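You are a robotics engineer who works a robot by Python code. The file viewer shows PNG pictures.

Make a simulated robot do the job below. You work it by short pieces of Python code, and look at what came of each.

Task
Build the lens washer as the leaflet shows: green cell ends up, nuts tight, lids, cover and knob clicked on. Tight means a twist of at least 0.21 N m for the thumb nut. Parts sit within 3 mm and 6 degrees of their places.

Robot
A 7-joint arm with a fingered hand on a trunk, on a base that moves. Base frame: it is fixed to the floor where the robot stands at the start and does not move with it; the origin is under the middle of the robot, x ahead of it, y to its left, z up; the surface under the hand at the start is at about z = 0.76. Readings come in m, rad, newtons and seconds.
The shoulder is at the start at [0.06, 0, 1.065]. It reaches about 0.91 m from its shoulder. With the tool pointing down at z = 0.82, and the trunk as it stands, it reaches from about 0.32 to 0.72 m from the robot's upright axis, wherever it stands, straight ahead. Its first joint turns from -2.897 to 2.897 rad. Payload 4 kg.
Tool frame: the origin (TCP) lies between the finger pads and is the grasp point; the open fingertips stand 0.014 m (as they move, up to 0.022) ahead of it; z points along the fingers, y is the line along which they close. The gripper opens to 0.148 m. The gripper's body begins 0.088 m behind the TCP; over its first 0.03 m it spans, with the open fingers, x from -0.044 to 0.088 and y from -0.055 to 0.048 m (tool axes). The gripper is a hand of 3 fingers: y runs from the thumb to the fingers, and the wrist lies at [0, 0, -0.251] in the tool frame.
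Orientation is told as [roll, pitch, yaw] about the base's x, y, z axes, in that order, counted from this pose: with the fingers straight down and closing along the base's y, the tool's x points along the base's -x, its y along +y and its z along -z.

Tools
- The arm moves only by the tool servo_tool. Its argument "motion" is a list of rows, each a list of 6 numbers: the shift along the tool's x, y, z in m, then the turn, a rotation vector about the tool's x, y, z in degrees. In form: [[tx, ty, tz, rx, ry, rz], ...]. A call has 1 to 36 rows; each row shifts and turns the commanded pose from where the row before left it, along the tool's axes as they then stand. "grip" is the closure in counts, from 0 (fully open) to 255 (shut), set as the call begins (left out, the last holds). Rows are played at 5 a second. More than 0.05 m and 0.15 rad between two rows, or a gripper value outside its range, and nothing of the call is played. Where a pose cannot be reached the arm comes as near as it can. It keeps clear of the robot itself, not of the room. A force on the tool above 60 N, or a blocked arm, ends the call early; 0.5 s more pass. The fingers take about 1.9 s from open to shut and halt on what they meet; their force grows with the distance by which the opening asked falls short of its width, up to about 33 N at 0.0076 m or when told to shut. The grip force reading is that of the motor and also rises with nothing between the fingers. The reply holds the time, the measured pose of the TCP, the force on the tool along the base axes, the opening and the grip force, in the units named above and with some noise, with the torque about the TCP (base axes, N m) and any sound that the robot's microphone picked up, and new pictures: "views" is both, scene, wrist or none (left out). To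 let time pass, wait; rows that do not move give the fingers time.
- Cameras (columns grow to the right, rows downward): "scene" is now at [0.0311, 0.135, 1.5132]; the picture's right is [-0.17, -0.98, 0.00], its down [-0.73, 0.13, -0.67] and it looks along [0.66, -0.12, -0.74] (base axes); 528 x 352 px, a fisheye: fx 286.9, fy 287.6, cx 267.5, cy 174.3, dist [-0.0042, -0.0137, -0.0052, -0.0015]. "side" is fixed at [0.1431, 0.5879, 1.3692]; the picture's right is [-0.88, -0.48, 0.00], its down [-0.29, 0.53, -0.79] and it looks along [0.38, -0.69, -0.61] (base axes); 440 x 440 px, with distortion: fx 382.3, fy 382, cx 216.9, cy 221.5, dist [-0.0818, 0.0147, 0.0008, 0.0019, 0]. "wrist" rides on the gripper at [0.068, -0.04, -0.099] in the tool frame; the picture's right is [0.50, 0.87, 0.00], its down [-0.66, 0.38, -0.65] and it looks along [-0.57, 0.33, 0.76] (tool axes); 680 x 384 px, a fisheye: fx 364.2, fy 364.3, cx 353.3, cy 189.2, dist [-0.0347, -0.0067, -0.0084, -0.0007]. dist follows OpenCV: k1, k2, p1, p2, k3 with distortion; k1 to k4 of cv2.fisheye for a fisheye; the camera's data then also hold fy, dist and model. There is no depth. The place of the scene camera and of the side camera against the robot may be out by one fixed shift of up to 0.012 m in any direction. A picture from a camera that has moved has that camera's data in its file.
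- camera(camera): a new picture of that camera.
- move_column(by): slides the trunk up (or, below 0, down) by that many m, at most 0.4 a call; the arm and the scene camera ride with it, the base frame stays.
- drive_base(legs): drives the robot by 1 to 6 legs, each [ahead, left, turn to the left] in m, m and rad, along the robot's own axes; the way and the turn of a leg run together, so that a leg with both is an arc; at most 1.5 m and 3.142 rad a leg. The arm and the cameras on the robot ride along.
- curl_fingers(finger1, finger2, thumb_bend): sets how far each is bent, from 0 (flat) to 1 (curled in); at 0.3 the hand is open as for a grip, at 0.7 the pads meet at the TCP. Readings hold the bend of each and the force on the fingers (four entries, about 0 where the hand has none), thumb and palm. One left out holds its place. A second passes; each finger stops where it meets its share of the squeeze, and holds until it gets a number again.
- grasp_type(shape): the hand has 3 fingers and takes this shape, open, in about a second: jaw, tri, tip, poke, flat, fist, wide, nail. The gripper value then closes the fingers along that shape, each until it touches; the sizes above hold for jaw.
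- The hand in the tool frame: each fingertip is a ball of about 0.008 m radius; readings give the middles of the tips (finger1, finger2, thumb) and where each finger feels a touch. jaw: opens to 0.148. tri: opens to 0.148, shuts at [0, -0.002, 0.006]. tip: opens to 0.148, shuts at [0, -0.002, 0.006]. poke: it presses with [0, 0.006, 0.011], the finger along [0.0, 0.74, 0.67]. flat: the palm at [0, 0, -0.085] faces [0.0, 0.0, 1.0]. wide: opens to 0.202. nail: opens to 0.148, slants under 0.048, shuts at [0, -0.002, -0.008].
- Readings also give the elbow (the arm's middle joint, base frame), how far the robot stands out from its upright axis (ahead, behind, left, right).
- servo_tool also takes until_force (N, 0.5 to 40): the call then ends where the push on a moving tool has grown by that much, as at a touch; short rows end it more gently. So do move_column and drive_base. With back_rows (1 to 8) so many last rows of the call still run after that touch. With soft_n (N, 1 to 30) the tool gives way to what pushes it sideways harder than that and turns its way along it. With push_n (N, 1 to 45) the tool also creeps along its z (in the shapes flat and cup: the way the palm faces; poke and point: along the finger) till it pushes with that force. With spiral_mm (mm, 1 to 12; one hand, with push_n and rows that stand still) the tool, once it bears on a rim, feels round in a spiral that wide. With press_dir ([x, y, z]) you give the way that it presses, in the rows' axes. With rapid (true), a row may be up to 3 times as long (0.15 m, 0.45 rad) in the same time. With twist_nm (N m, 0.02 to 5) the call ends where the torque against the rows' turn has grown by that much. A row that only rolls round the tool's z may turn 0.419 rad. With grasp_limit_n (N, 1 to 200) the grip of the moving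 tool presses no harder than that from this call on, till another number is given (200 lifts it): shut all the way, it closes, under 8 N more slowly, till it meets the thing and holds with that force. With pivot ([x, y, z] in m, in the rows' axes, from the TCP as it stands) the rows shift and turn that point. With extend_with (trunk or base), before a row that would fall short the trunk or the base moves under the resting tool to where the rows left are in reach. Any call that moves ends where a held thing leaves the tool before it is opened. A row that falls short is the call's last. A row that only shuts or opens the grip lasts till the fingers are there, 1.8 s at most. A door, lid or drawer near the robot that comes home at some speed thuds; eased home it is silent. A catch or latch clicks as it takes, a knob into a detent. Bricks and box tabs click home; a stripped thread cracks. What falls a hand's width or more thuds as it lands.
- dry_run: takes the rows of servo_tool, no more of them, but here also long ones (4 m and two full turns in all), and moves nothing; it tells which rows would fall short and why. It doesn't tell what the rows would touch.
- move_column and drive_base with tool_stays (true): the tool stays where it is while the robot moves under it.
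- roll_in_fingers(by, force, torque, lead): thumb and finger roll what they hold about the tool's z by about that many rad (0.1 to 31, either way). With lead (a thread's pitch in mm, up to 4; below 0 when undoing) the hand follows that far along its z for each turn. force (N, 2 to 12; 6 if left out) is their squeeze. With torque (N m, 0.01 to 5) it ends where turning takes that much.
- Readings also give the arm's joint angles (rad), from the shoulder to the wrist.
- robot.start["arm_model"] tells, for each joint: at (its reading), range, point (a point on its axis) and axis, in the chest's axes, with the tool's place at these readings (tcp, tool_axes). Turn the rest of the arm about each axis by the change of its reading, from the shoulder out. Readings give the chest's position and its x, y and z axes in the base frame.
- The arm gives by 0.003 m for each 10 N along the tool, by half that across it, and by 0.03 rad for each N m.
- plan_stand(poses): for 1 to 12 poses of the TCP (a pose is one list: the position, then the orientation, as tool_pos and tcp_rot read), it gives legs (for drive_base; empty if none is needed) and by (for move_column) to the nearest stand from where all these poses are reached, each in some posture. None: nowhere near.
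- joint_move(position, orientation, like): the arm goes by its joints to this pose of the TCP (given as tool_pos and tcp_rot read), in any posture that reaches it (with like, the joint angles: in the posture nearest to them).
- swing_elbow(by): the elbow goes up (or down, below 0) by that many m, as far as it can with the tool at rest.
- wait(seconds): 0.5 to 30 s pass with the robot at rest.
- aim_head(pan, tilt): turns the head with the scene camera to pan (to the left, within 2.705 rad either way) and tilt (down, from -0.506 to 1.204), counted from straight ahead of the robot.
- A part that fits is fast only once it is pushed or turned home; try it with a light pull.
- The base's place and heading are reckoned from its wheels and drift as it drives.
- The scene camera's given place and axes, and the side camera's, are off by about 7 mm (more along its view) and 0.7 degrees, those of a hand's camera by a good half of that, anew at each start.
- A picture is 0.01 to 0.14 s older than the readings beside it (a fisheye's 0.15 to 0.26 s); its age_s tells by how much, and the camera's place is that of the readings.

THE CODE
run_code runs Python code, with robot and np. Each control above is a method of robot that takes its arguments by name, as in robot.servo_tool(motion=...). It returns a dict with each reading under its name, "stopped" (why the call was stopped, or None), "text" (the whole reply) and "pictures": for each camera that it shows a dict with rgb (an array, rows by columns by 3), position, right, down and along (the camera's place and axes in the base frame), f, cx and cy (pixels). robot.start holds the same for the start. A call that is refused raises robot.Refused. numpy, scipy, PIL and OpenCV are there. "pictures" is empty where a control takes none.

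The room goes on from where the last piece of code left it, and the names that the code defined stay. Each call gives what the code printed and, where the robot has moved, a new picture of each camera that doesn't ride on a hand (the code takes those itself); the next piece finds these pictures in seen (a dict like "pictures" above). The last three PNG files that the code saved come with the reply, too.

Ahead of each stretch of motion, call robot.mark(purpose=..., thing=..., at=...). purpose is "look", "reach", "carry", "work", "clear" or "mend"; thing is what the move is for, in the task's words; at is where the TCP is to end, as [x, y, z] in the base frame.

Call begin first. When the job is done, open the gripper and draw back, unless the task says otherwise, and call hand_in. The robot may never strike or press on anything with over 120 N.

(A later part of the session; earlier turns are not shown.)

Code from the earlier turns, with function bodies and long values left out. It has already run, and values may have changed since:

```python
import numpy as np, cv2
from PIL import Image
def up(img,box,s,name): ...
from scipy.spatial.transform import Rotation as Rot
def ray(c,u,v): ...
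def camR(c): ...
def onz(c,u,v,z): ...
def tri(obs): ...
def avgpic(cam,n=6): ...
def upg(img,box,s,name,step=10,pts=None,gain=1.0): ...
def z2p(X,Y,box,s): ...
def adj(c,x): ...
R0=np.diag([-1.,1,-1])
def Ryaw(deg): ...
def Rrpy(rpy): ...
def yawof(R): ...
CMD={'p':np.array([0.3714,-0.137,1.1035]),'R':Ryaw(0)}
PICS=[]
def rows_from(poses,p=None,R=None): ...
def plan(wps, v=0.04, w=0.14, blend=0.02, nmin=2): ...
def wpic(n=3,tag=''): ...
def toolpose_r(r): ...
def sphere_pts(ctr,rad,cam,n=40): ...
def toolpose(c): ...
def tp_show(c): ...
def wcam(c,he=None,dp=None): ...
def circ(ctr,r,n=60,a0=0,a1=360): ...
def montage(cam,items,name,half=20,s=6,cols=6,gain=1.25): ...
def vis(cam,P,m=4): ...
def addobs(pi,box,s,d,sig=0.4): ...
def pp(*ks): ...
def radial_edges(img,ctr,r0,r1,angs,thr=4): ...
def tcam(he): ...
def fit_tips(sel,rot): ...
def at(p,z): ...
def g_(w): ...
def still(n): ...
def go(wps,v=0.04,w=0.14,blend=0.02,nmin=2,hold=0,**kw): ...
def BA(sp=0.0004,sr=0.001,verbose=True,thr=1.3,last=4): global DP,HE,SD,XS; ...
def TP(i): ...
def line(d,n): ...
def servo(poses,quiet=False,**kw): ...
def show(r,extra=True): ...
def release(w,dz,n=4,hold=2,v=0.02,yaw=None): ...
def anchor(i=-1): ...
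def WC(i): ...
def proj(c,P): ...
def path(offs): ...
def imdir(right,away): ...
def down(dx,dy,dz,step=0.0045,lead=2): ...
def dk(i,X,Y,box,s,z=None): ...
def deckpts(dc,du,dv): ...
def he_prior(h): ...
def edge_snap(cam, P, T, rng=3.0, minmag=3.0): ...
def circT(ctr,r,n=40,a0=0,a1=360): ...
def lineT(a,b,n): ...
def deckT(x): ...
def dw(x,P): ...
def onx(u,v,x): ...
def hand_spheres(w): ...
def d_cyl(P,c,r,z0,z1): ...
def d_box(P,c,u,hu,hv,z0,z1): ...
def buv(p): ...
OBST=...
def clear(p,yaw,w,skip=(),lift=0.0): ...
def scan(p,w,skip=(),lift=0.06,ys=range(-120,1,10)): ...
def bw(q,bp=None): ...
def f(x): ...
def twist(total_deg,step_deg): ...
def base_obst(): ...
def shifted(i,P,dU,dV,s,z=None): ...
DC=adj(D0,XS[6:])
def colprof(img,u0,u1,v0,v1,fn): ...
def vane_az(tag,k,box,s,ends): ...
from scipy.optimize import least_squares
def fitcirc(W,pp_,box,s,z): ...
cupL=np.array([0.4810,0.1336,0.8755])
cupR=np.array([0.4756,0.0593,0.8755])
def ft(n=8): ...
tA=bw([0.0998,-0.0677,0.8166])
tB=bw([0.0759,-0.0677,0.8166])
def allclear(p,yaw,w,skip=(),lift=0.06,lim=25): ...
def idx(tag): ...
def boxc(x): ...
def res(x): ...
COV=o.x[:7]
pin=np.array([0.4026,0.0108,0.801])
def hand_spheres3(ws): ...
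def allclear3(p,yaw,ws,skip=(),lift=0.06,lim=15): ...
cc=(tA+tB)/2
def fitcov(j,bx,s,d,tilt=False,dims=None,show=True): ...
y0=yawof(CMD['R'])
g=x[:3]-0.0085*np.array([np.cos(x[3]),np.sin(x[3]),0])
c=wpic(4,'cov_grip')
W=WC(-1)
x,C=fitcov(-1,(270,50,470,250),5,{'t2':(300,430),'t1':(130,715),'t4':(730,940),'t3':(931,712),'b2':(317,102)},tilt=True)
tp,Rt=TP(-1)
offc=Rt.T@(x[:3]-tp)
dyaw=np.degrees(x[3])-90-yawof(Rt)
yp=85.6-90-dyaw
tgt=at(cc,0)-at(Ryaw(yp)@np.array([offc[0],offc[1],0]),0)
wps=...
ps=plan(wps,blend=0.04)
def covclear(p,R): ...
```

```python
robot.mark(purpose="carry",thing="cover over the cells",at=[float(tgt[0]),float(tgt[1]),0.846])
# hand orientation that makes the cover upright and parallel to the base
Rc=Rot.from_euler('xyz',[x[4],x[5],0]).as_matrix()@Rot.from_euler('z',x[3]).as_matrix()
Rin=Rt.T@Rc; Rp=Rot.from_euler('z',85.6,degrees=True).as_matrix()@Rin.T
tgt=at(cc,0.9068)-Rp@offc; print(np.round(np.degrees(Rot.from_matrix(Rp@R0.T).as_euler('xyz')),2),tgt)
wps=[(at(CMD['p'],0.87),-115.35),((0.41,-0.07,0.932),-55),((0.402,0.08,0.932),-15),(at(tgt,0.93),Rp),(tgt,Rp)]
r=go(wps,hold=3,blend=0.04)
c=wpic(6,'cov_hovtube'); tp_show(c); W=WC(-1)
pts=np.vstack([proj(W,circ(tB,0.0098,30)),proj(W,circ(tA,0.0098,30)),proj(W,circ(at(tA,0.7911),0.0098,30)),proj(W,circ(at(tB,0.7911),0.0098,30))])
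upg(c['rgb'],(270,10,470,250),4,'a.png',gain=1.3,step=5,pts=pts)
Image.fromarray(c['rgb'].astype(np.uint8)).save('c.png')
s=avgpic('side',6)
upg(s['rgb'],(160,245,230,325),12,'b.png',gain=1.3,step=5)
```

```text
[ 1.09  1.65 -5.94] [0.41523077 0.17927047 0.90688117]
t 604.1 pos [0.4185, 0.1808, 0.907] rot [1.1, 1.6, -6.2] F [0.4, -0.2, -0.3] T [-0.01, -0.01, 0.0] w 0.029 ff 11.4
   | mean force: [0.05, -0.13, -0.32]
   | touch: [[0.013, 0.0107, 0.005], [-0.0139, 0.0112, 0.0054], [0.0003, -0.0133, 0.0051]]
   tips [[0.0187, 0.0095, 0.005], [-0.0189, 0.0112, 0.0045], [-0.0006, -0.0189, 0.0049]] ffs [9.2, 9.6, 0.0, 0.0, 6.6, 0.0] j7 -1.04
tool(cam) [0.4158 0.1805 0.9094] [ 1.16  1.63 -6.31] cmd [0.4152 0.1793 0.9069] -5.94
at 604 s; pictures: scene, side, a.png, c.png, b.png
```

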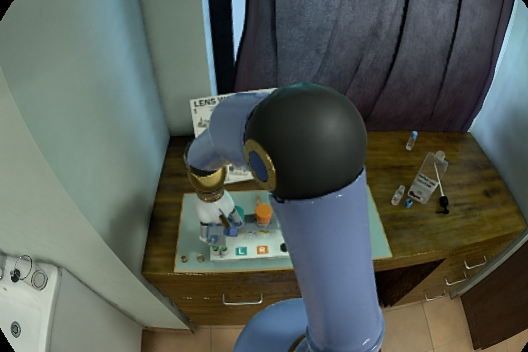

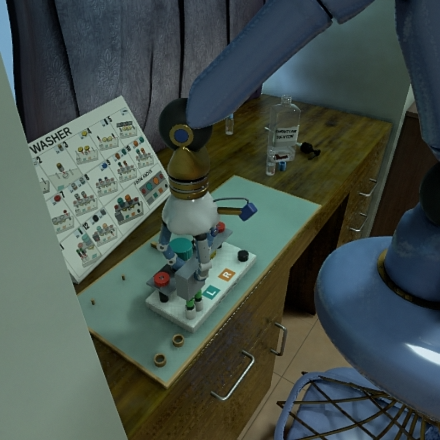

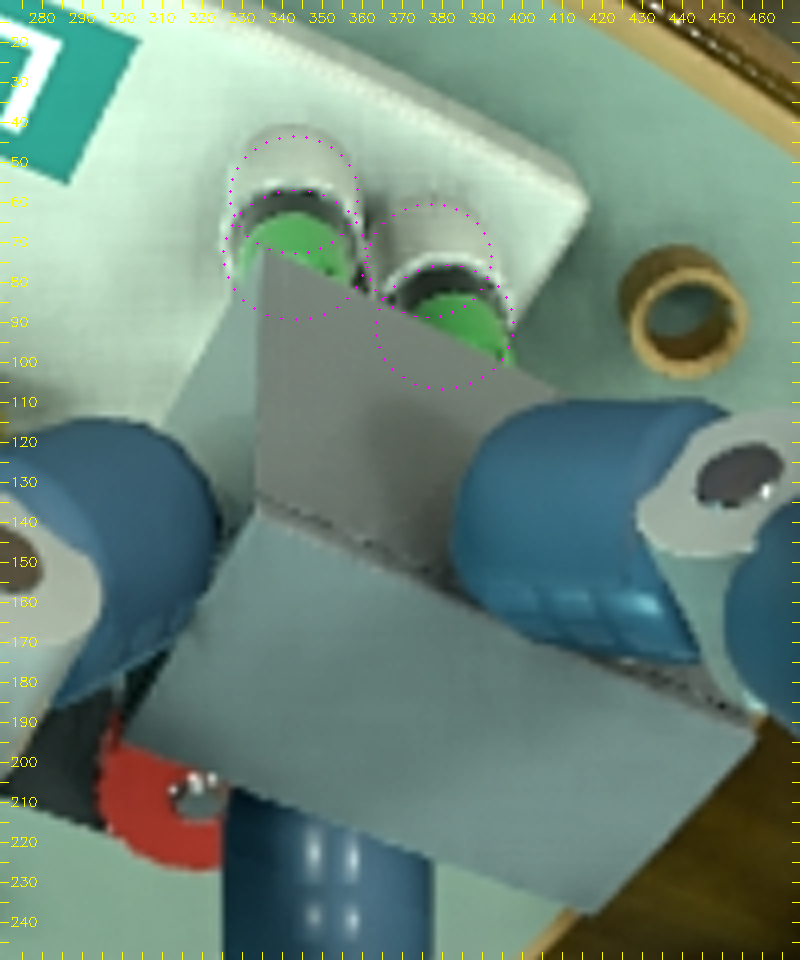

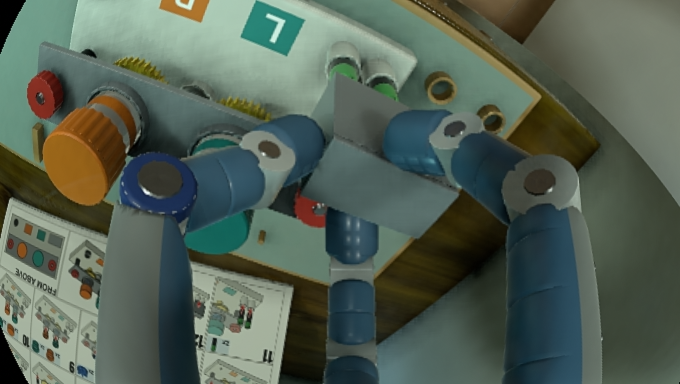

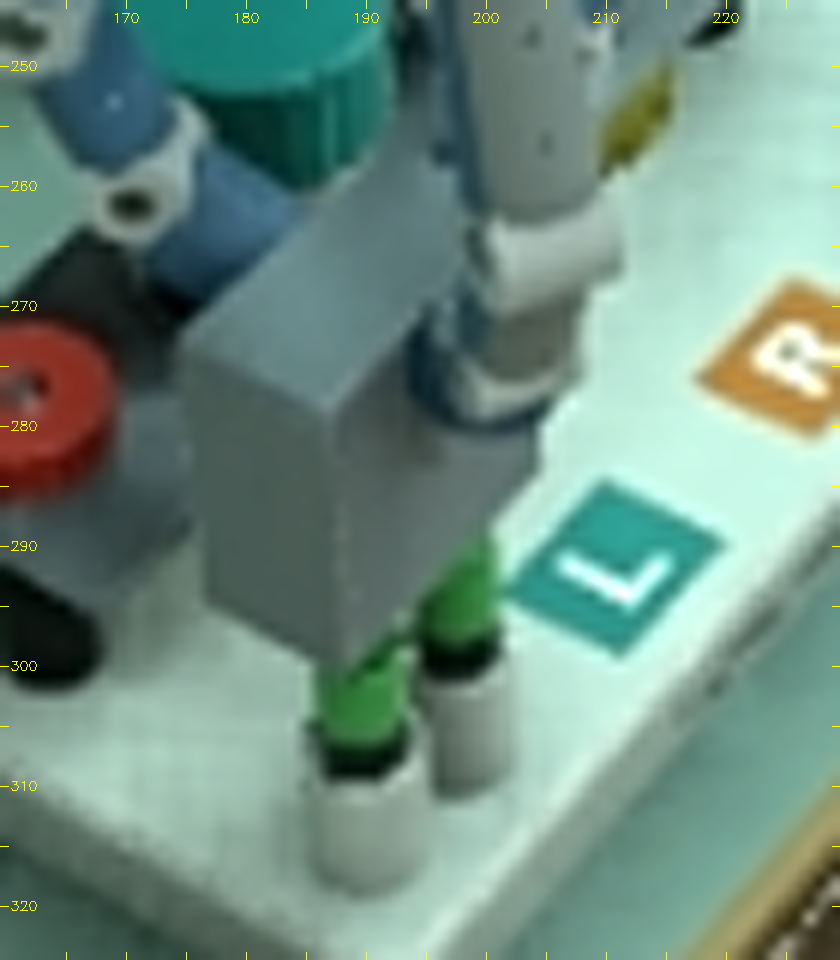

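```python
upg(c['rgb'],(305,30,425,130),8,'a.png',gain=1.15,step=5,pts=pts)
DCs=dict(DC)
ptsS=np.vstack([proj(DC,circ(tB,0.0098,20)),proj(DC,circ(tA,0.0098,20)),proj(DC,circ(at(tA,0.7911),0.0098,20)),proj(DC,circ(at(tB,0.7911),0.0098,20))])
upg(s['rgb'],(170,265,215,322),16,'b.png',gain=1.4,step=5,pts=ptsS)
x,C=fitcov(-1,(270,10,470,250),4,{'t2':(257,510),'t1':(119,742),'t4':(593,916),'t3':(758,738),'b2':(262,247)},tilt=True)
print({k:np.round(proj(DC,v),1) for k,v in C.items()})
```

```text
top centre [0.4178 0.1931 0.9098] yaw 84.9 tilt [-0.37 -0.25] in tool [-0.54 12.7  -0.17] dyaw 1.2 res [-0.1  0.1  0.1 -0.3  0.   0.1  0.1  0.  -0.1  0.  -0.  -0. ]
{'t1': array([193.2, 255.7]), 'b1': array([194.4, 277.6]), 't2': array([205.2, 261.5]), 'b2': array([205.9, 283.5]), 't3': array([187.3, 278.9]), 'b3': array([188.9, 301. ]), 't4': array([175. , 272.5]), 'b4': array([177.3, 294.6])}
at 604 s; pictures: a.png, b.png
```

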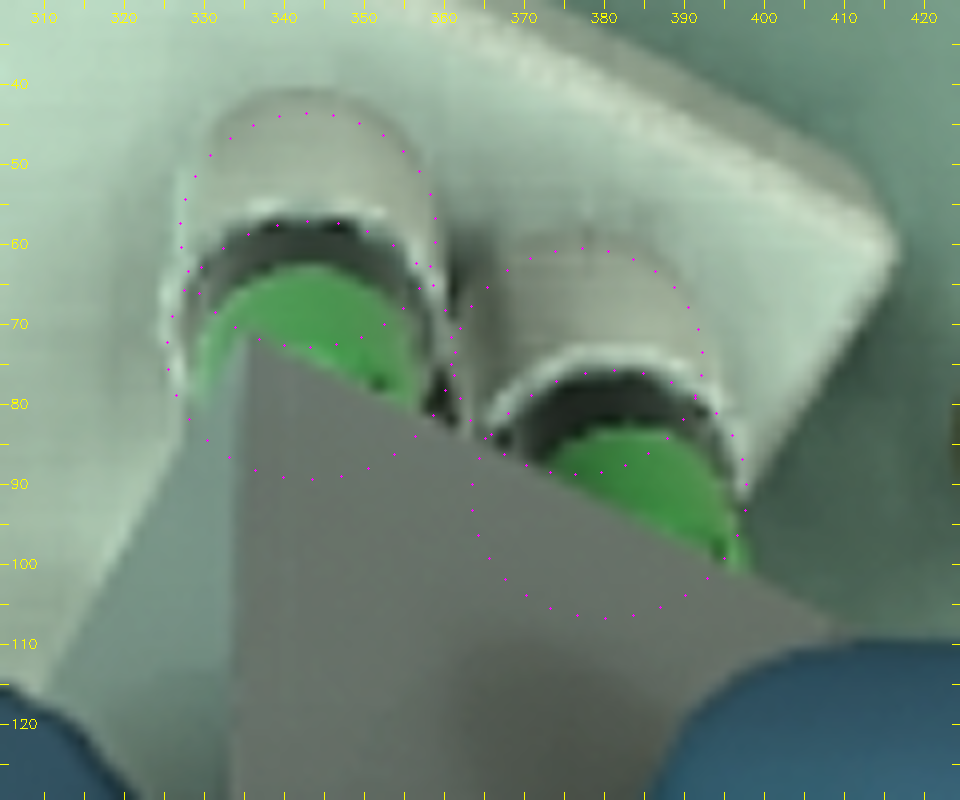

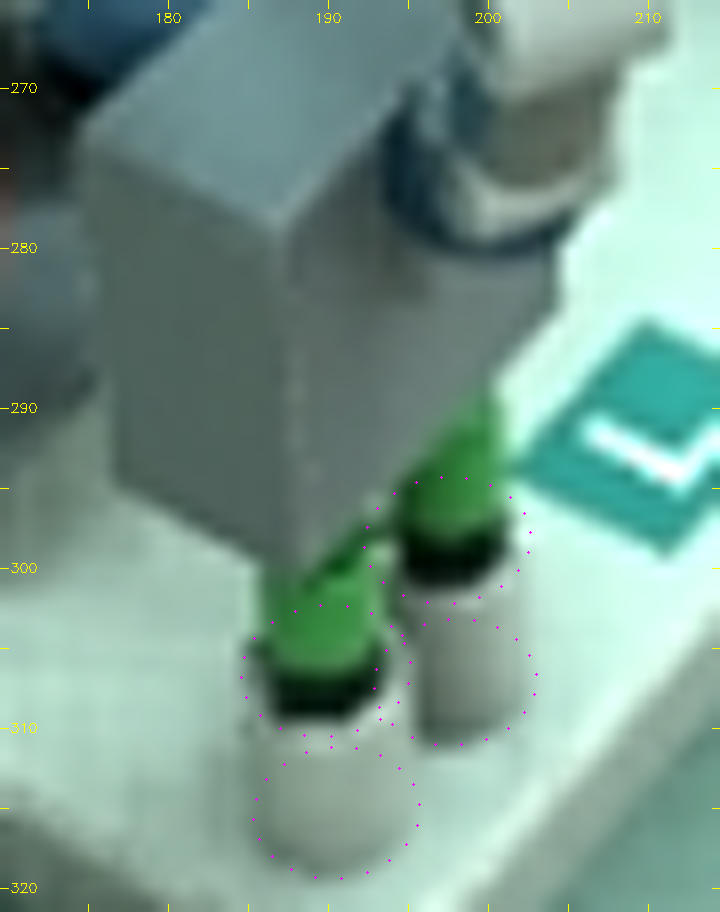

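```python
def cov_offset(C,dW,sideobs,dSt=(-0.3,0.0),zread=None):
    W=WC(-1); tp=TP(-1)[0]; ccm=at(cc,0.805)
    def res(d):   # d: true = wrist-frame estimate + d
        o=list((proj(W,ccm-d)-proj(W,ccm)-np.array(dW))/0.5)
        for k,q in sideobs.items(): o+=list((proj(DC,C[k]+d)+np.array(dSt)-np.array(q))/0.5/np.sqrt(len(sideobs))*1.3)
        o+=[(tp[2]+d[2]-zread)/0.001]
        return np.array(o)
    o=least_squares(res,np.zeros(3),x_scale=1e-3); d=o.x
    bc=np.mean([C['b%d'%k] for k in (1,2,3,4)],0)+d; tc=np.mean([C['t%d'%k] for k in (1,2,3,4)],0)+d
    print('d',np.round(d*1e3,2),'res',np.round(o.fun,1)); print('bottom-cc',np.round((bc-cc)*1e3,2),'top-cc',np.round((tc-cc)*1e3,2))
    return bc,tc,d
bc,tc,dd=cov_offset(C,(-0.7,-2.9),{'t3':(186.8,278.7),'t4':(174.4,273),'b4':(176.6,294.8),'b3':(188.2,300.7),'b2':(204.6,283.7)},zread=0.908)
```

```text
d [ 1.47  1.06 -0.3 ] res [ 0.2  0.7 -1.   0.5 -0.8 -0.3 -0.7 -0.  -0.7  0.6 -0.  -0.   1.1]
bottom-cc [ 2.34  3.28 37.53] top-cc [ 2.09  3.64 92.93]
at 604 s; pictures: none, as the robot has not moved
```

```python
p0=CMD['p'].copy(); Rz=Rot.from_euler('z',0.7,degrees=True).as_matrix(); Rn=Rz@CMD['R']
oc=CMD['R']@np.array([-0.0005,0.0127,0]); pn=p0+np.array([-0.0025,-0.0033,0])+oc-Rz@oc
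ps=[(p0+(pn-p0)*0.6,Rn),(pn-[0,0,0.001],Rn)]+[(pn-[0,0,z],Rn) for z in np.linspace(0.005,0.032,7)]
r=servo(ps+[ps[-1]]*2,until_force=2.5)
c=wpic(6,'cov_mid'); tp_show(c); W=WC(-1)
pts=np.vstack([proj(W,circ(tB,0.0098,30)),proj(W,circ(tA,0.0098,30)),proj(W,circ(at(tA,0.7911),0.0098,30)),proj(W,circ(at(tB,0.7911),0.0098,30))])
upg(c['rgb'],(270,10,470,250),4,'c.png',gain=1.3,step=5)
upg(c['rgb'],(305,40,425,140),8,'a.png',gain=1.15,step=5,pts=pts)
s=avgpic('side',6)
upg(s['rgb'],(170,270,215,325),16,'b.png',gain=1.4,step=5,pts=ptsS)
```

```text
t 606.5 pos [0.417, 0.1752, 0.8769] rot [1.3, 1.5, -5.8] F [0.2, -0.1, -0.5] T [0.01, -0.05, 0.02] w 0.0291 ff 10.9
   | mean force: [-0.14, 0.01, -0.62]
   | touch: [[0.013, 0.0119, 0.0047], [-0.0145, 0.0104, 0.0051], [0.0, -0.0127, 0.0047]]
   tips [[0.0184, 0.0114, 0.0048], [-0.0189, 0.0112, 0.0045], [-0.0005, -0.0198, 0.004]] ffs [10.0, 10.4, 0.0, 0.1, 5.5, 0.0] j7 -1.059
tool(cam) [0.417  0.1764 0.876 ] [ 1.32  1.63 -5.75] cmd [0.4129 0.1759 0.8749] -5.24
at 607 s; pictures: scene, side, c.png, a.png, b.png
```

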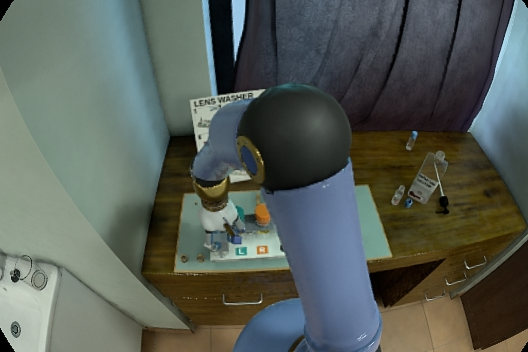

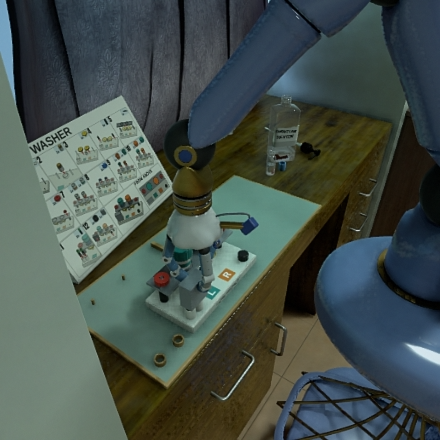

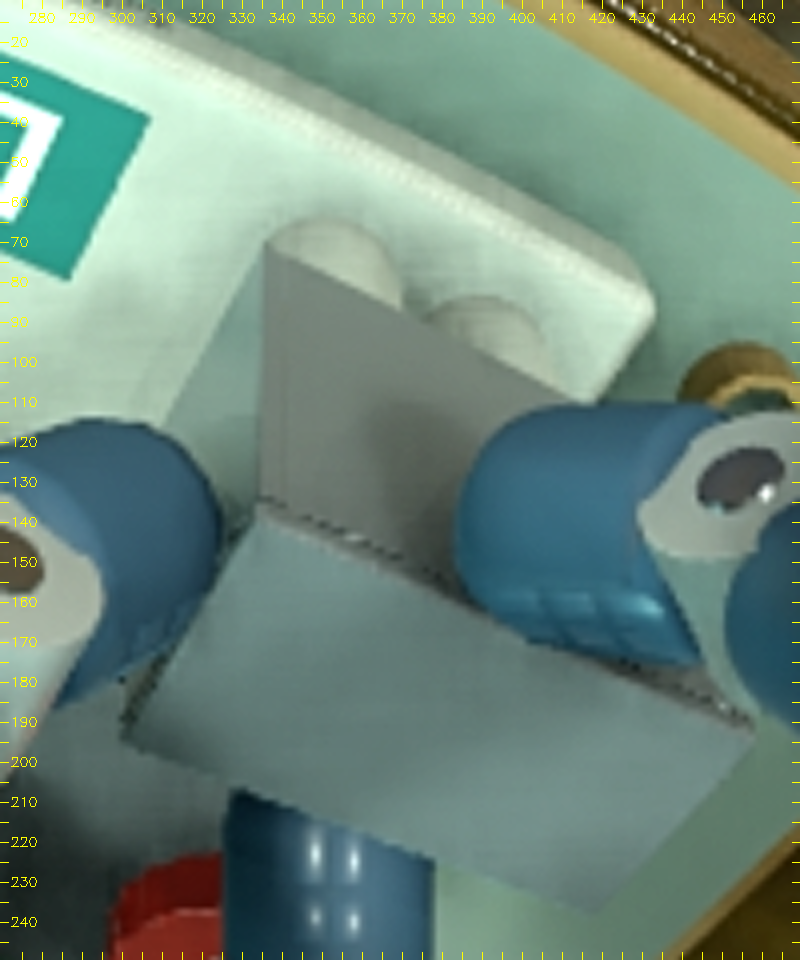

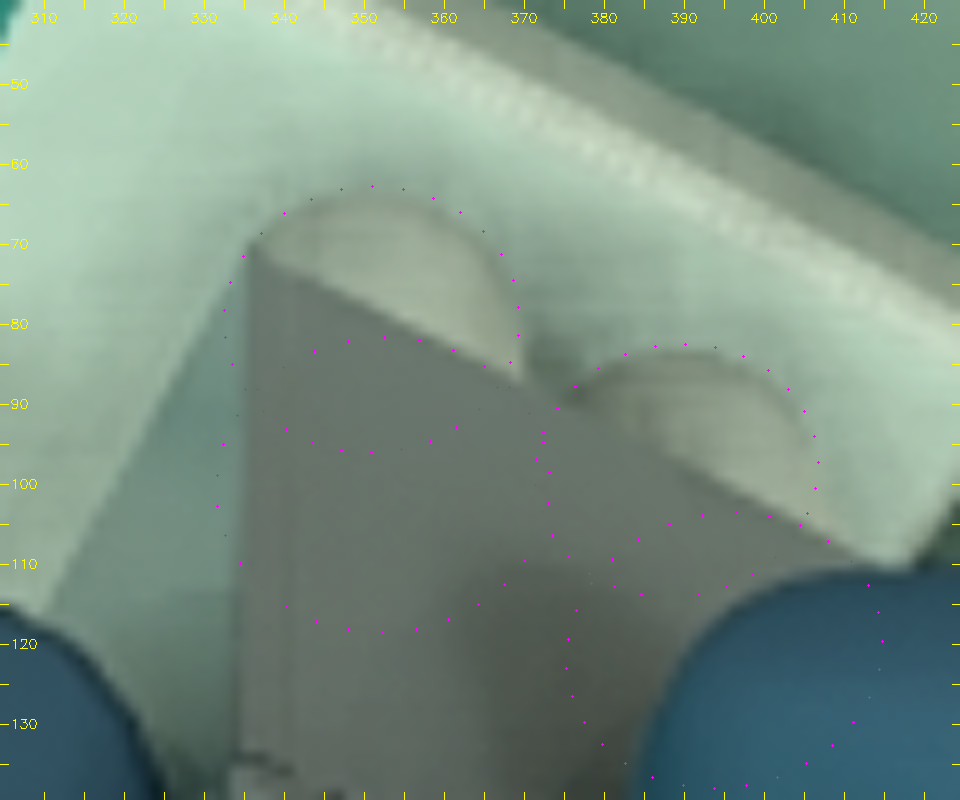

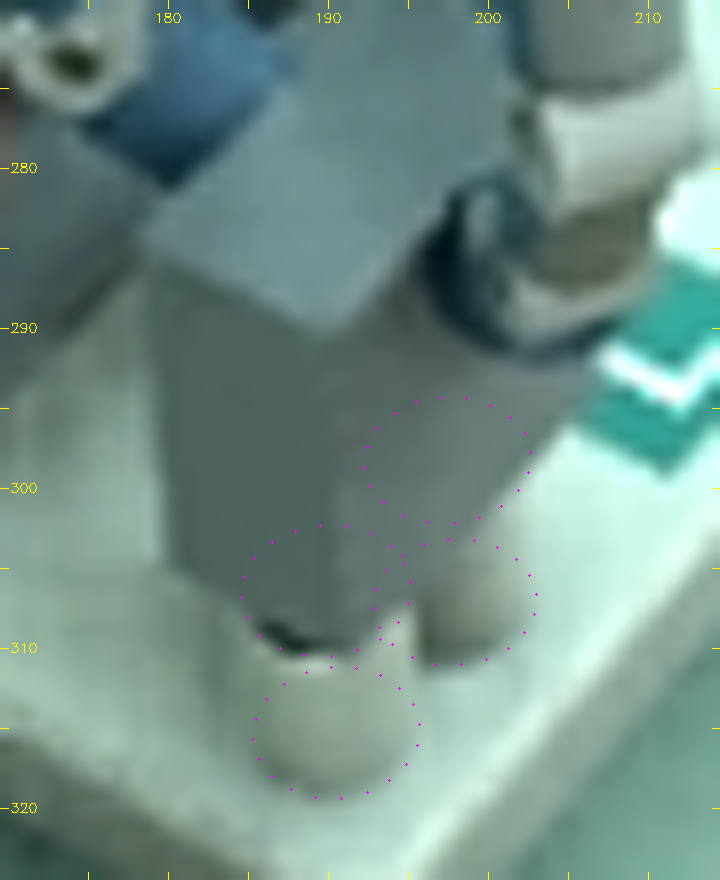

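```python
x,C=fitcov(-1,(270,10,470,250),4,{'t2':(258,510),'t1':(119,742),'t4':(594,915),'t3':(758,737),'b2':(264,239)},tilt=True)
print({k:np.round(proj(DC,v),1) for k,v in C.items()})
bx=(170,270,215,325)
so={k:z2p(*v,bx,16) for k,v in {'t4':(140,242),'t3':(332,337),'b4':(168,565),'b3':(343,662)}.items()}
bc,tc,dd=cov_offset(C,(0.0,0.4),so,zread=0.8763)
```

```text
top centre [0.4186 0.1889 0.8767] yaw 85.38 tilt [-0.44  0.51] in tool [-0.26 12.59 -0.42] dyaw 1.13 res [-0.1  0.3  0.1 -0.6 -0.2 -0.2  0.5  0.3 -0.3  0.2 -0.   0. ]
{'t1': array([194.7, 267.6]), 'b1': array([196.2, 288.4]), 't2': array([206.4, 273.2]), 'b2': array([207.3, 294. ]), 't3': array([189.4, 290.7]), 'b3': array([191.2, 311.6]), 't4': array([177.4, 284.6]), 'b4': array([179.9, 305.4])}
d [-0.63 -0.39  0.82] res [ 0.1  0.4 -1.  -0.6 -1.  -0.3 -0.1  0.4  0.5  0.5  0.5]
bottom-cc [ 0.3  -2.45  5.55] top-cc [ 0.79 -2.03 60.94]
at 607 s; pictures: none, as the robot has not moved
```

```python
r=servo(down(-0.0005,0.002,-0.032,step=0.004,lead=2),until_force=3)
c=wpic(6,'cov_low'); tp_show(c); W=WC(-1)
pts=np.vstack([proj(W,circ(at(tA,0.7911),0.0098,30)),proj(W,circ(at(tB,0.7911),0.0098,30))])
upg(c['rgb'],(270,10,470,250),4,'c.png',gain=1.3,step=5,pts=pts)
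s=avgpic('side',6)
upg(s['rgb'],(170,275,215,330),16,'b.png',gain=1.4,step=5,pts=ptsS)
```

```text
t 609.4 pos [0.4158, 0.177, 0.8451] rot [1.1, 1.5, -5.8] F [-0.8, -2.0, -0.4] T [-0.03, -0.01, 0.0] w 0.0286 ff 11.1
   | touch: [[0.0124, 0.0094, 0.0059], [-0.013, 0.0104, 0.0049], [-0.0002, -0.013, 0.0049]]
   | heard: snap
   | stopped in row 10: the force on the tool changed by as much as was asked; the commanded pose now lies on the row's line, as far along as the tool got
   tips [[0.0181, 0.0102, 0.0053], [-0.0187, 0.0109, 0.0046], [0.0001, -0.0193, 0.0052]] ffs [10.5, 10.5, 0.1, 0.0, 5.8, 0.0] j7 -1.054
tool(cam) [0.4165 0.177  0.8455] [ 1.18  1.58 -5.83] cmd [0.4124 0.1779 0.8451] -5.24
at 609 s; pictures: scene, side, c.png, b.png
```

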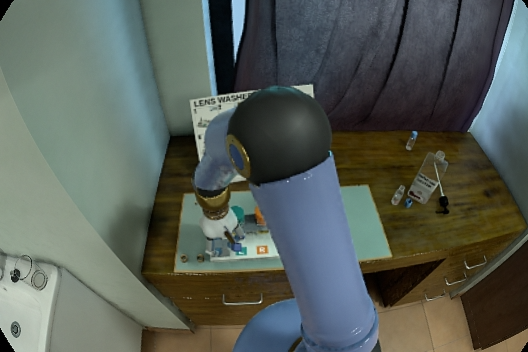

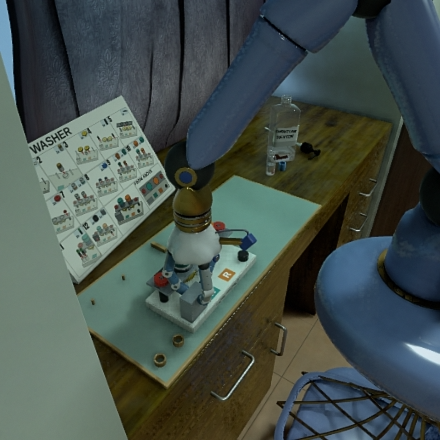

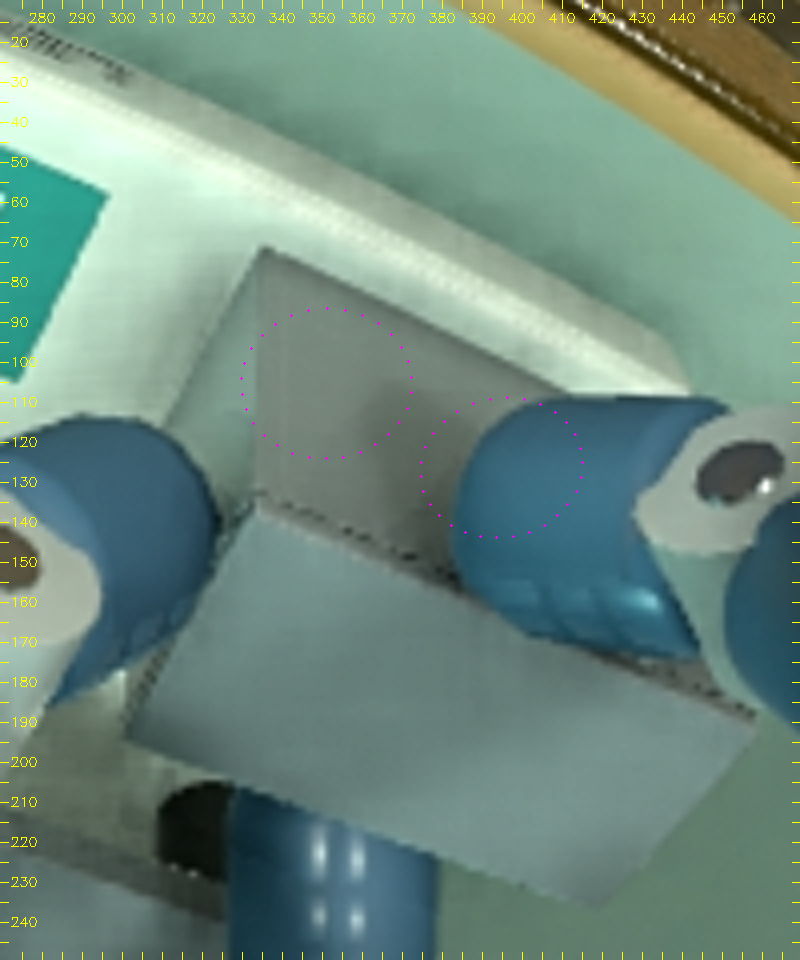

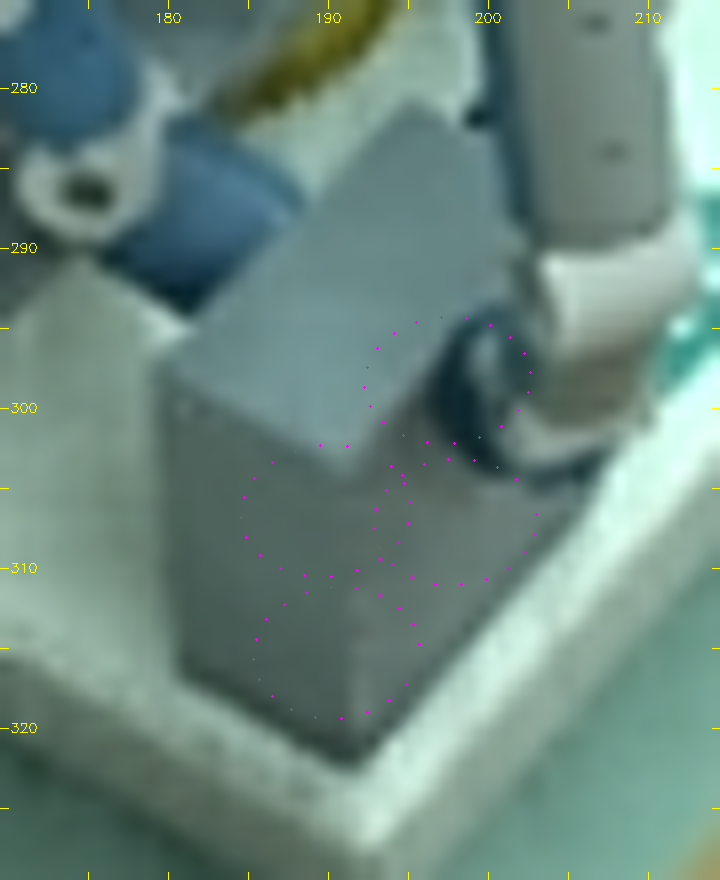

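```python
robot.mark(purpose="work",thing="try the cover with a light pull",at=[0.416,0.177,0.846])
r=servo(path([(-0.0001,-0.0002,0.0005)]+[(-0.0002,-0.0003,0.001)]*4))
c=wpic(6,'cov_pull'); tp_show(c)
a=upg(PICS[idx('cov_low')]['rgb'],(280,10,420,120),5,None,gain=1.2,step=5); b=upg(c['rgb'],(280,10,420,120),5,None,gain=1.2,step=5)
Image.fromarray(np.vstack([a,b])).save('a.png')
```

```text
t 610.4 pos [0.4154, 0.1769, 0.8453] rot [1.1, 1.5, -5.8] F [1.9, -0.8, -2.6] T [-0.02, 0.0, -0.01] w 0.0286 ff 11.0
   | mean force: [1.27, -1.47, -2.21]
   | touch: [[0.0127, 0.01, 0.0055], [-0.0136, 0.0111, 0.0054], [0.0001, -0.013, 0.0047]]
   tips [[0.0181, 0.0102, 0.0053], [-0.0187, 0.0116, 0.0052], [0.0001, -0.0193, 0.0052]] ffs [10.1, 11.8, 0.0, 0.0, 5.2, 0.1] j7 -1.052
tool(cam) [0.416  0.177  0.8456] [ 1.18  1.52 -5.82] cmd [0.4122 0.1776 0.8461] -5.24
at 610 s; pictures: scene, side, a.png
```

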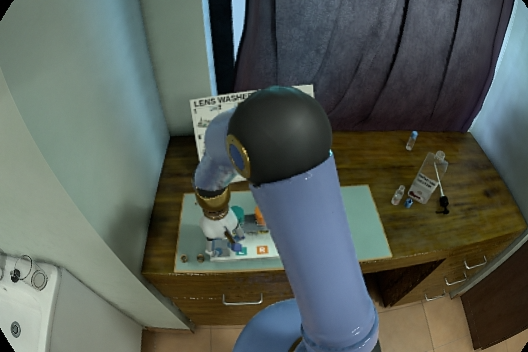

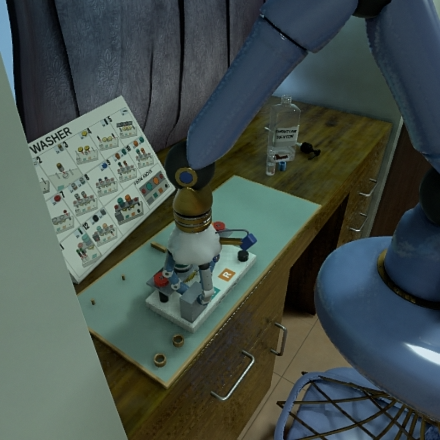

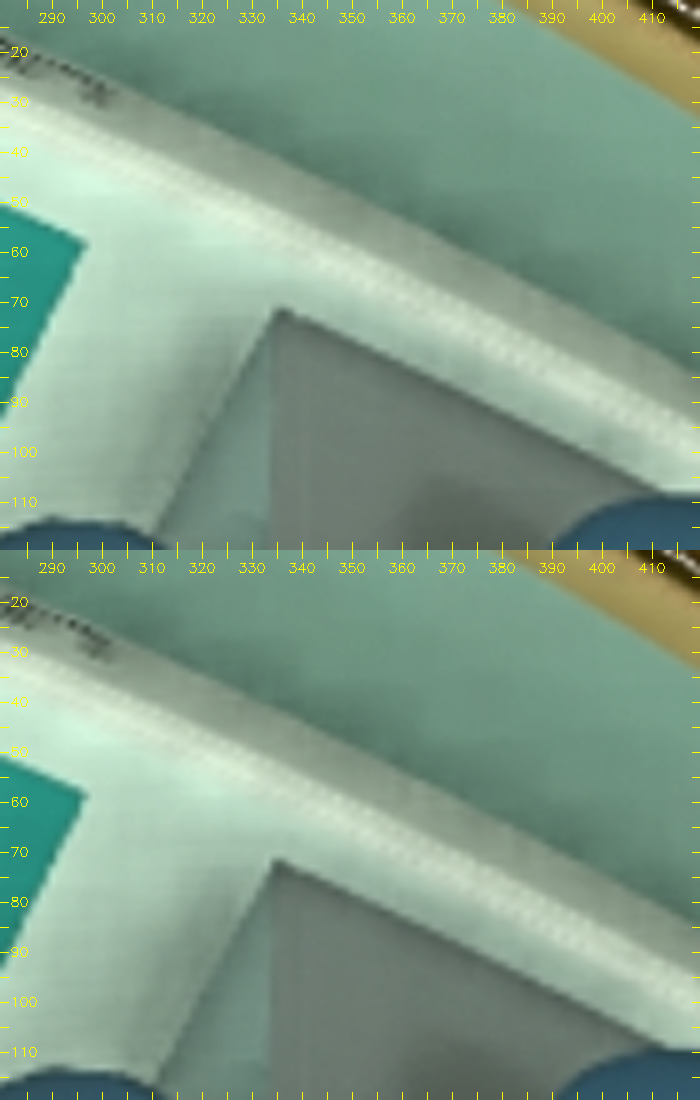

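```python
robot.mark(purpose="clear",thing="finished lens washer",at=[0.385,0.13,1.0])
r=servo(path([(0,0,z) for z in (0,0,0.004,0.014,0.03,0.05)]),grip=g_(0.042))
CMD['p']=np.array(r['tool_pos'])
r=go([(at(CMD['p'],0.945),-6),((0.385,0.13,1.0),-6)],hold=3,blend=0.03,grip=0)
c=wpic(8,'final'); tp_show(c)
upg(c['rgb'],(150,0,500,220),3,'a.png',gain=1.2,step=0)
Image.fromarray(c['rgb'].astype(np.uint8)).save('c.png')
s=avgpic('side',8)
upg(s['rgb'],(130,195,275,350),7,'b.png',gain=1.3,step=0)
```

```text
t 612.8 pos [0.4153, 0.1782, 0.8973] rot [1.1, 1.5, -5.7] F [-0.1, 0.6, 0.1] T [0.02, -0.02, 0.01] w 0.0421 ff 0.1
   tips [[0.0231, 0.0146, 0.0067], [-0.0249, 0.0138, 0.0053], [0.0001, -0.028, 0.0059]] ffs [0.1, 0.1, 0.1, 0.0, 0.1, 0.0] j7 -1.044
t 614.5 pos [0.3829, 0.1293, 0.9995] rot [0.0, -0.2, -6.3] F [0.8, 0.6, -0.4] T [0.0, -0.04, -0.02] w 0.1474 ff 0.1
   | mean force: [0.12, -0.18, 0.06]
   tips [[0.0727, 0.0405, 0.0057], [-0.0705, 0.0406, 0.0062], [-0.0003, -0.0817, 0.0065]] ffs [0.1, 0.0, 0.0, 0.0, 0.1, 0.0] j7 -1.08
tool(cam) [0.3844 0.1305 0.9997] [ 0.05 -0.19 -6.36] cmd [0.385 0.13  1.   ] -6.0
at 615 s; pictures: scene, side, a.png, c.png, b.png
```

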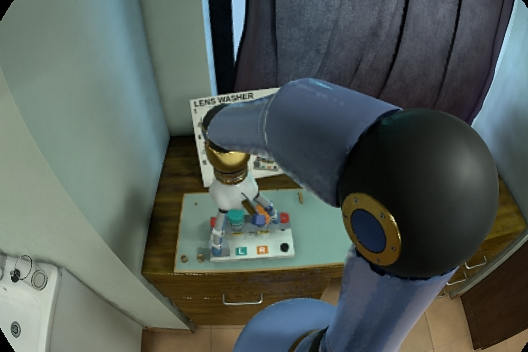

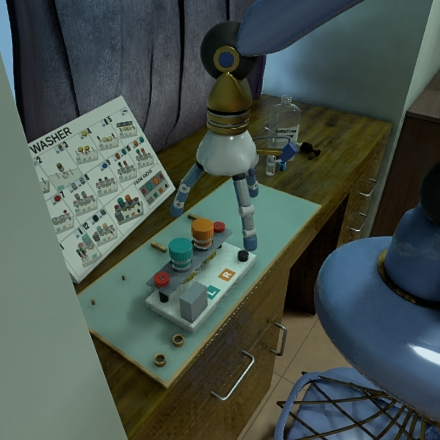

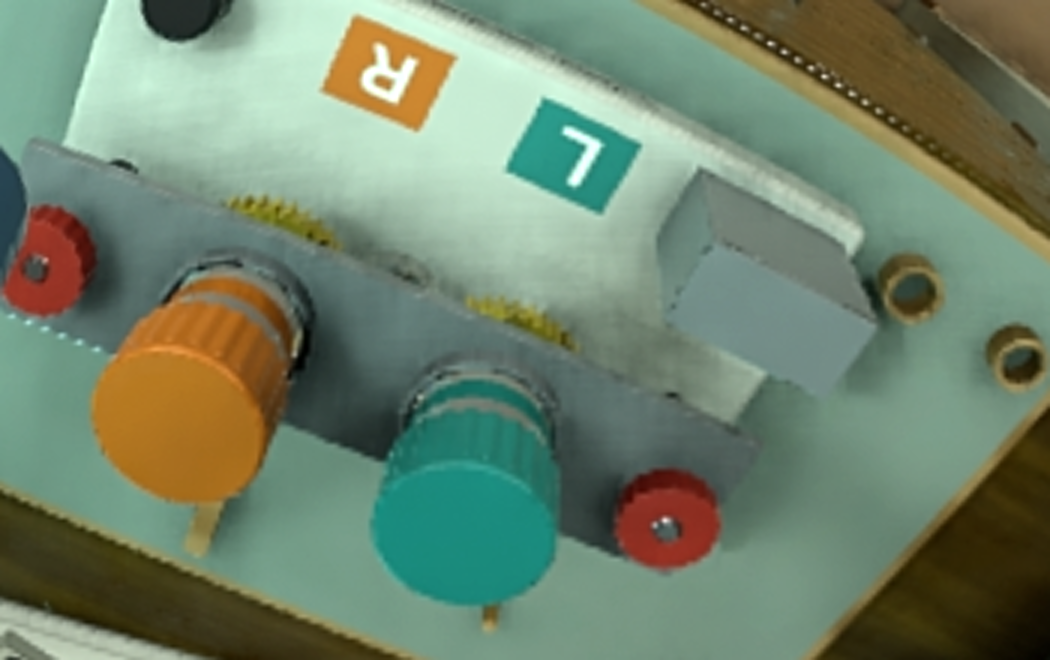

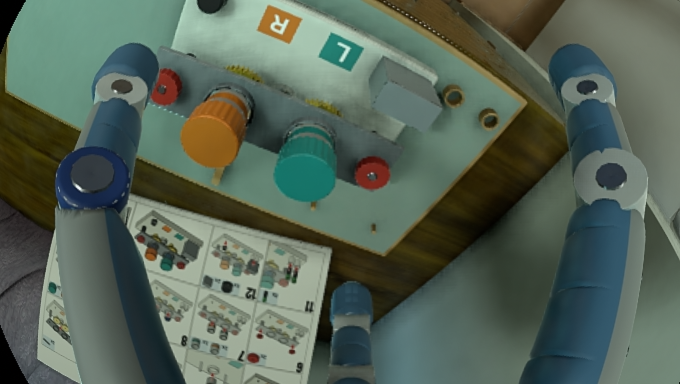

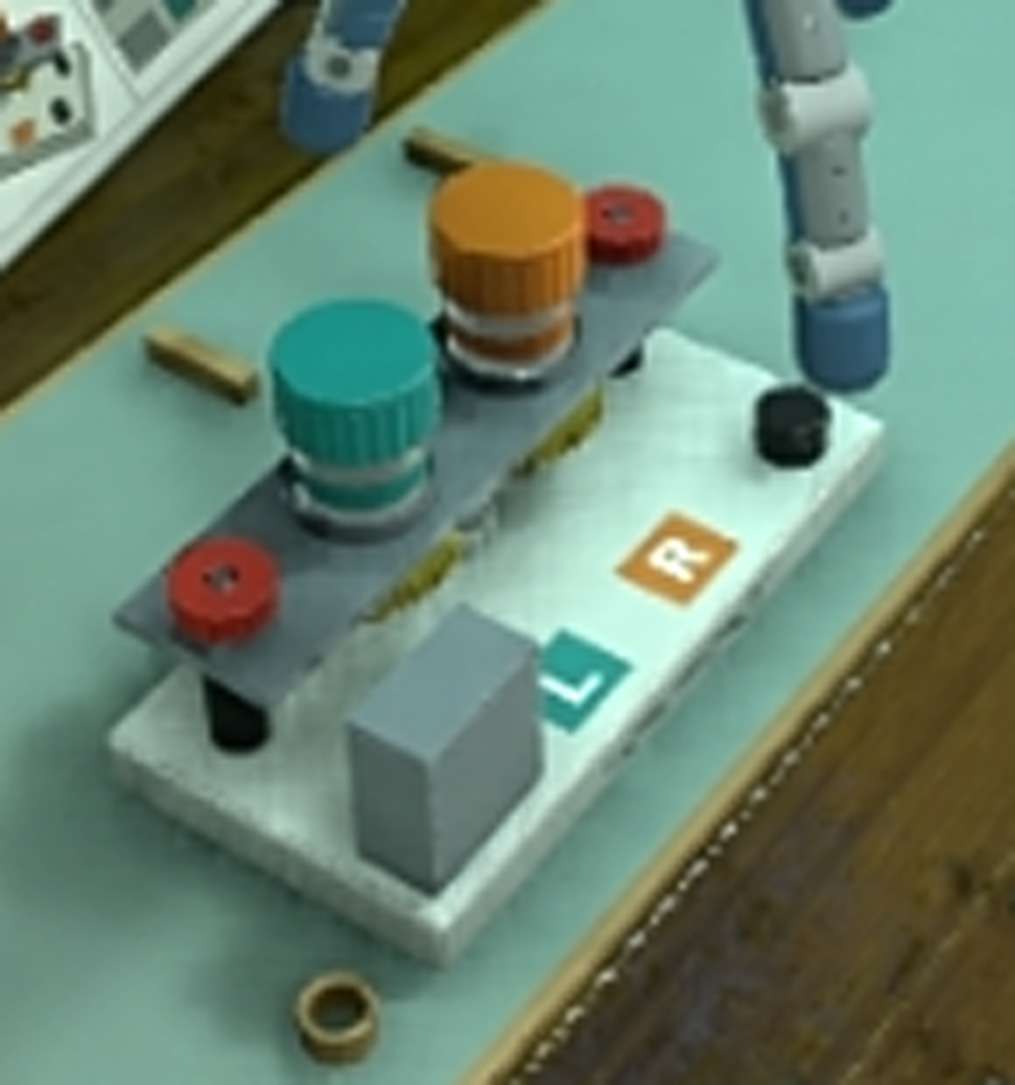

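```python
W=WC(-1)
Cf=boxc([cc[0],cc[1],np.radians(85.6),COV[3],COV[4],0.7911+0.0554,0.7911])
P=np.vstack([np.array(list(Cf.values())),circ(at(cupL,0.8885),0.023,24),circ(at(cupR,0.8885),0.023,24),circ(at(pin,0.8065),0.012,16),circ(bw([0.096,0,0.8516]),0.015,16),circ(bw([-0.096,0,0.8516]),0.015,16)])
upg(c['rgb'],(140,0,460,215),4,'a.png',gain=1.2,step=0,pts=proj(W,P))
upg(s['rgb'],(135,205,265,340),8,'b.png',gain=1.3,step=0,pts=proj(DC,P))
s0=robot.start['pictures']['side']['rgb']
Image.fromarray(cv2.resize(np.hstack([s0[80:400,60:380],s['rgb'][80:400,60:380]]),None,fx=2,fy=2,interpolation=cv2.INTER_CUBIC)).save('c.png')
```

```text
at 615 s; pictures: a.png, b.png, c.png
```

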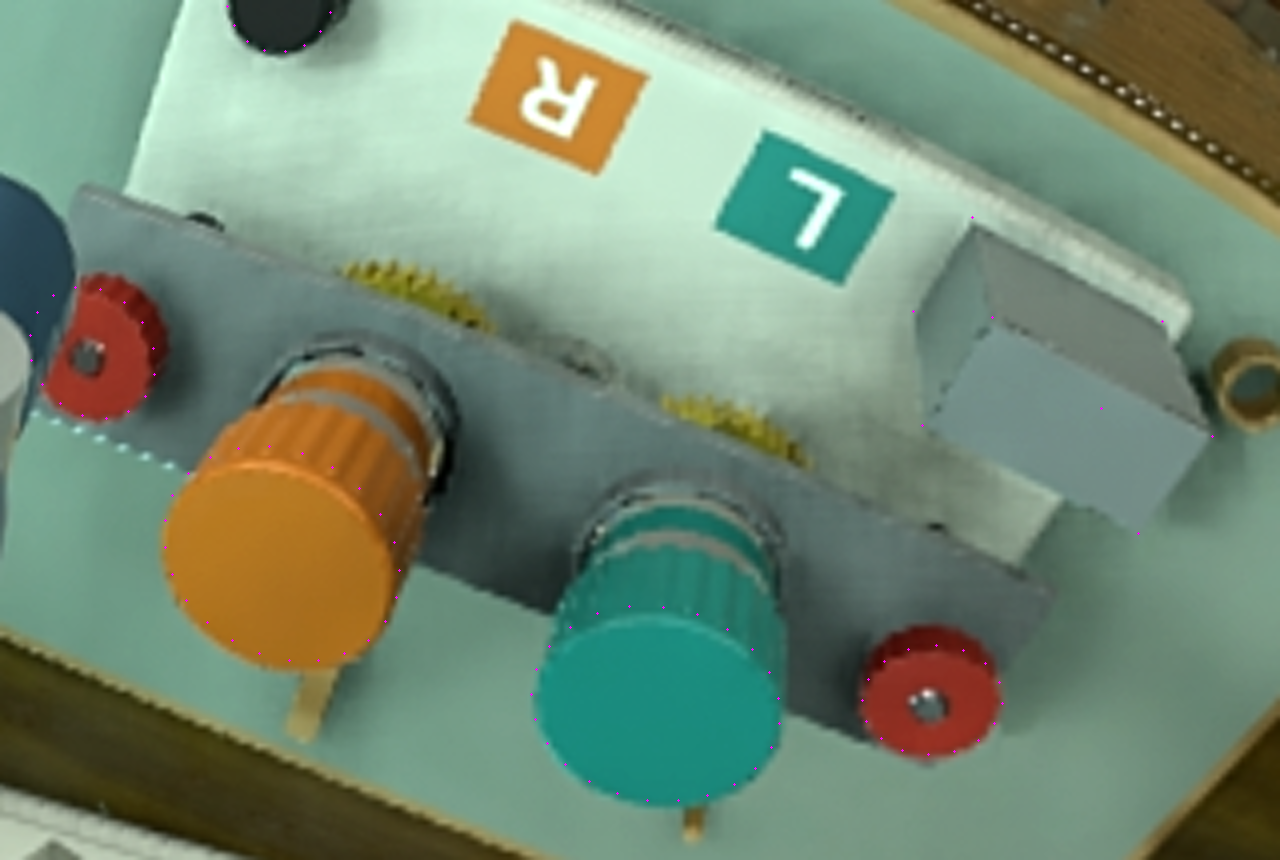

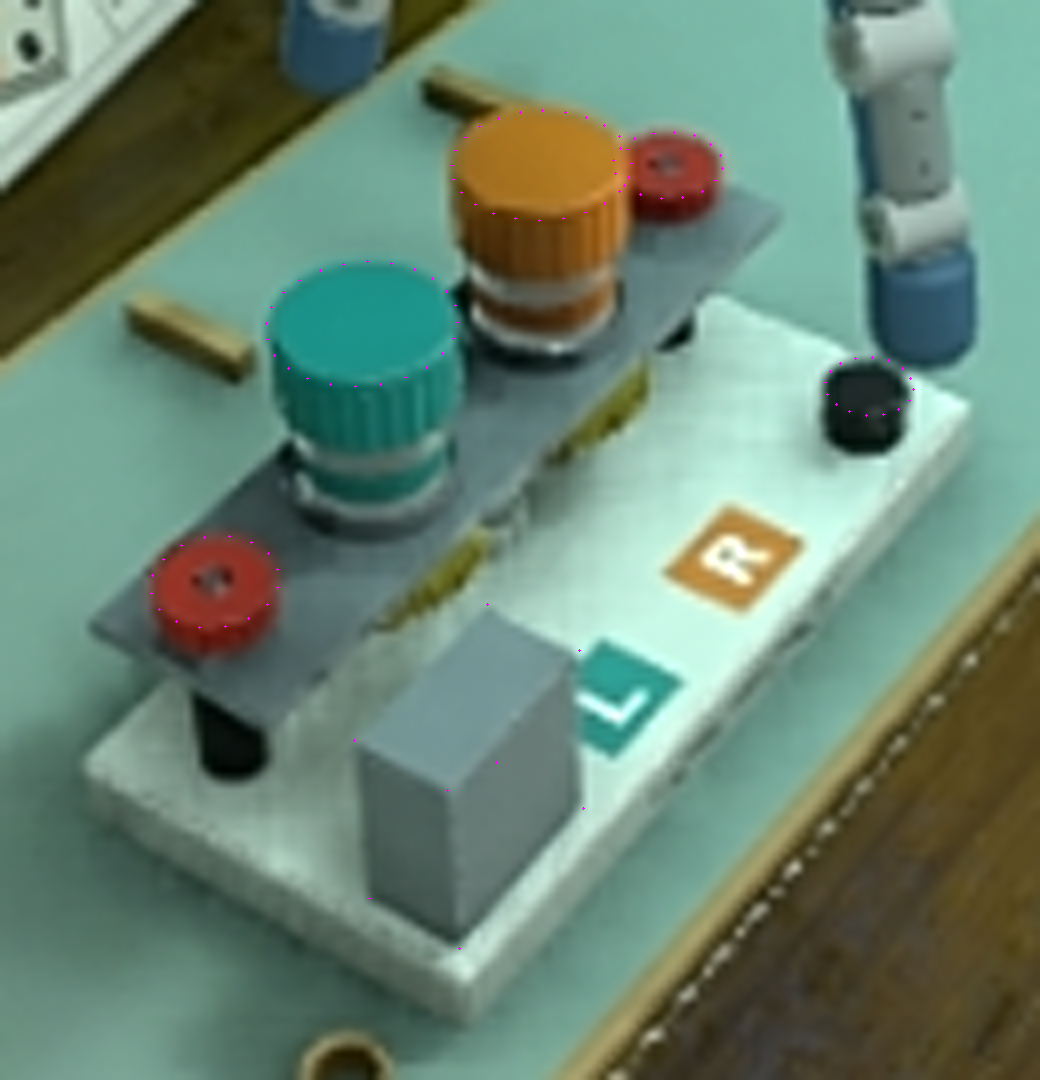

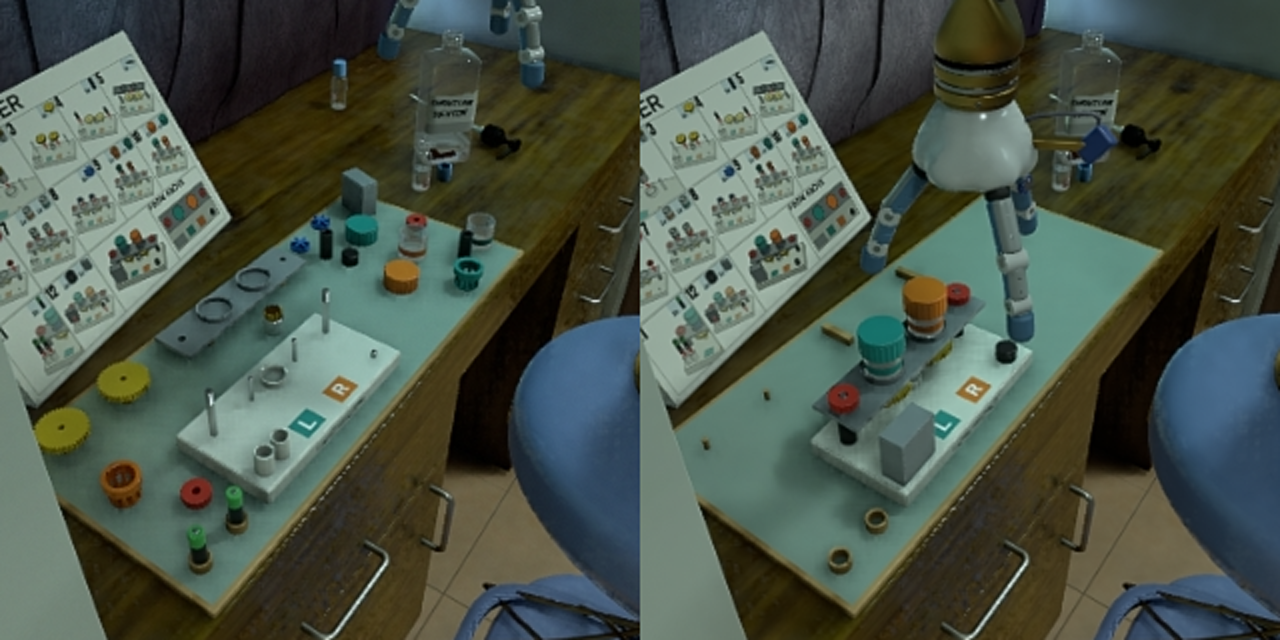

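Request:
hand_in()

```text
Handed in.
```

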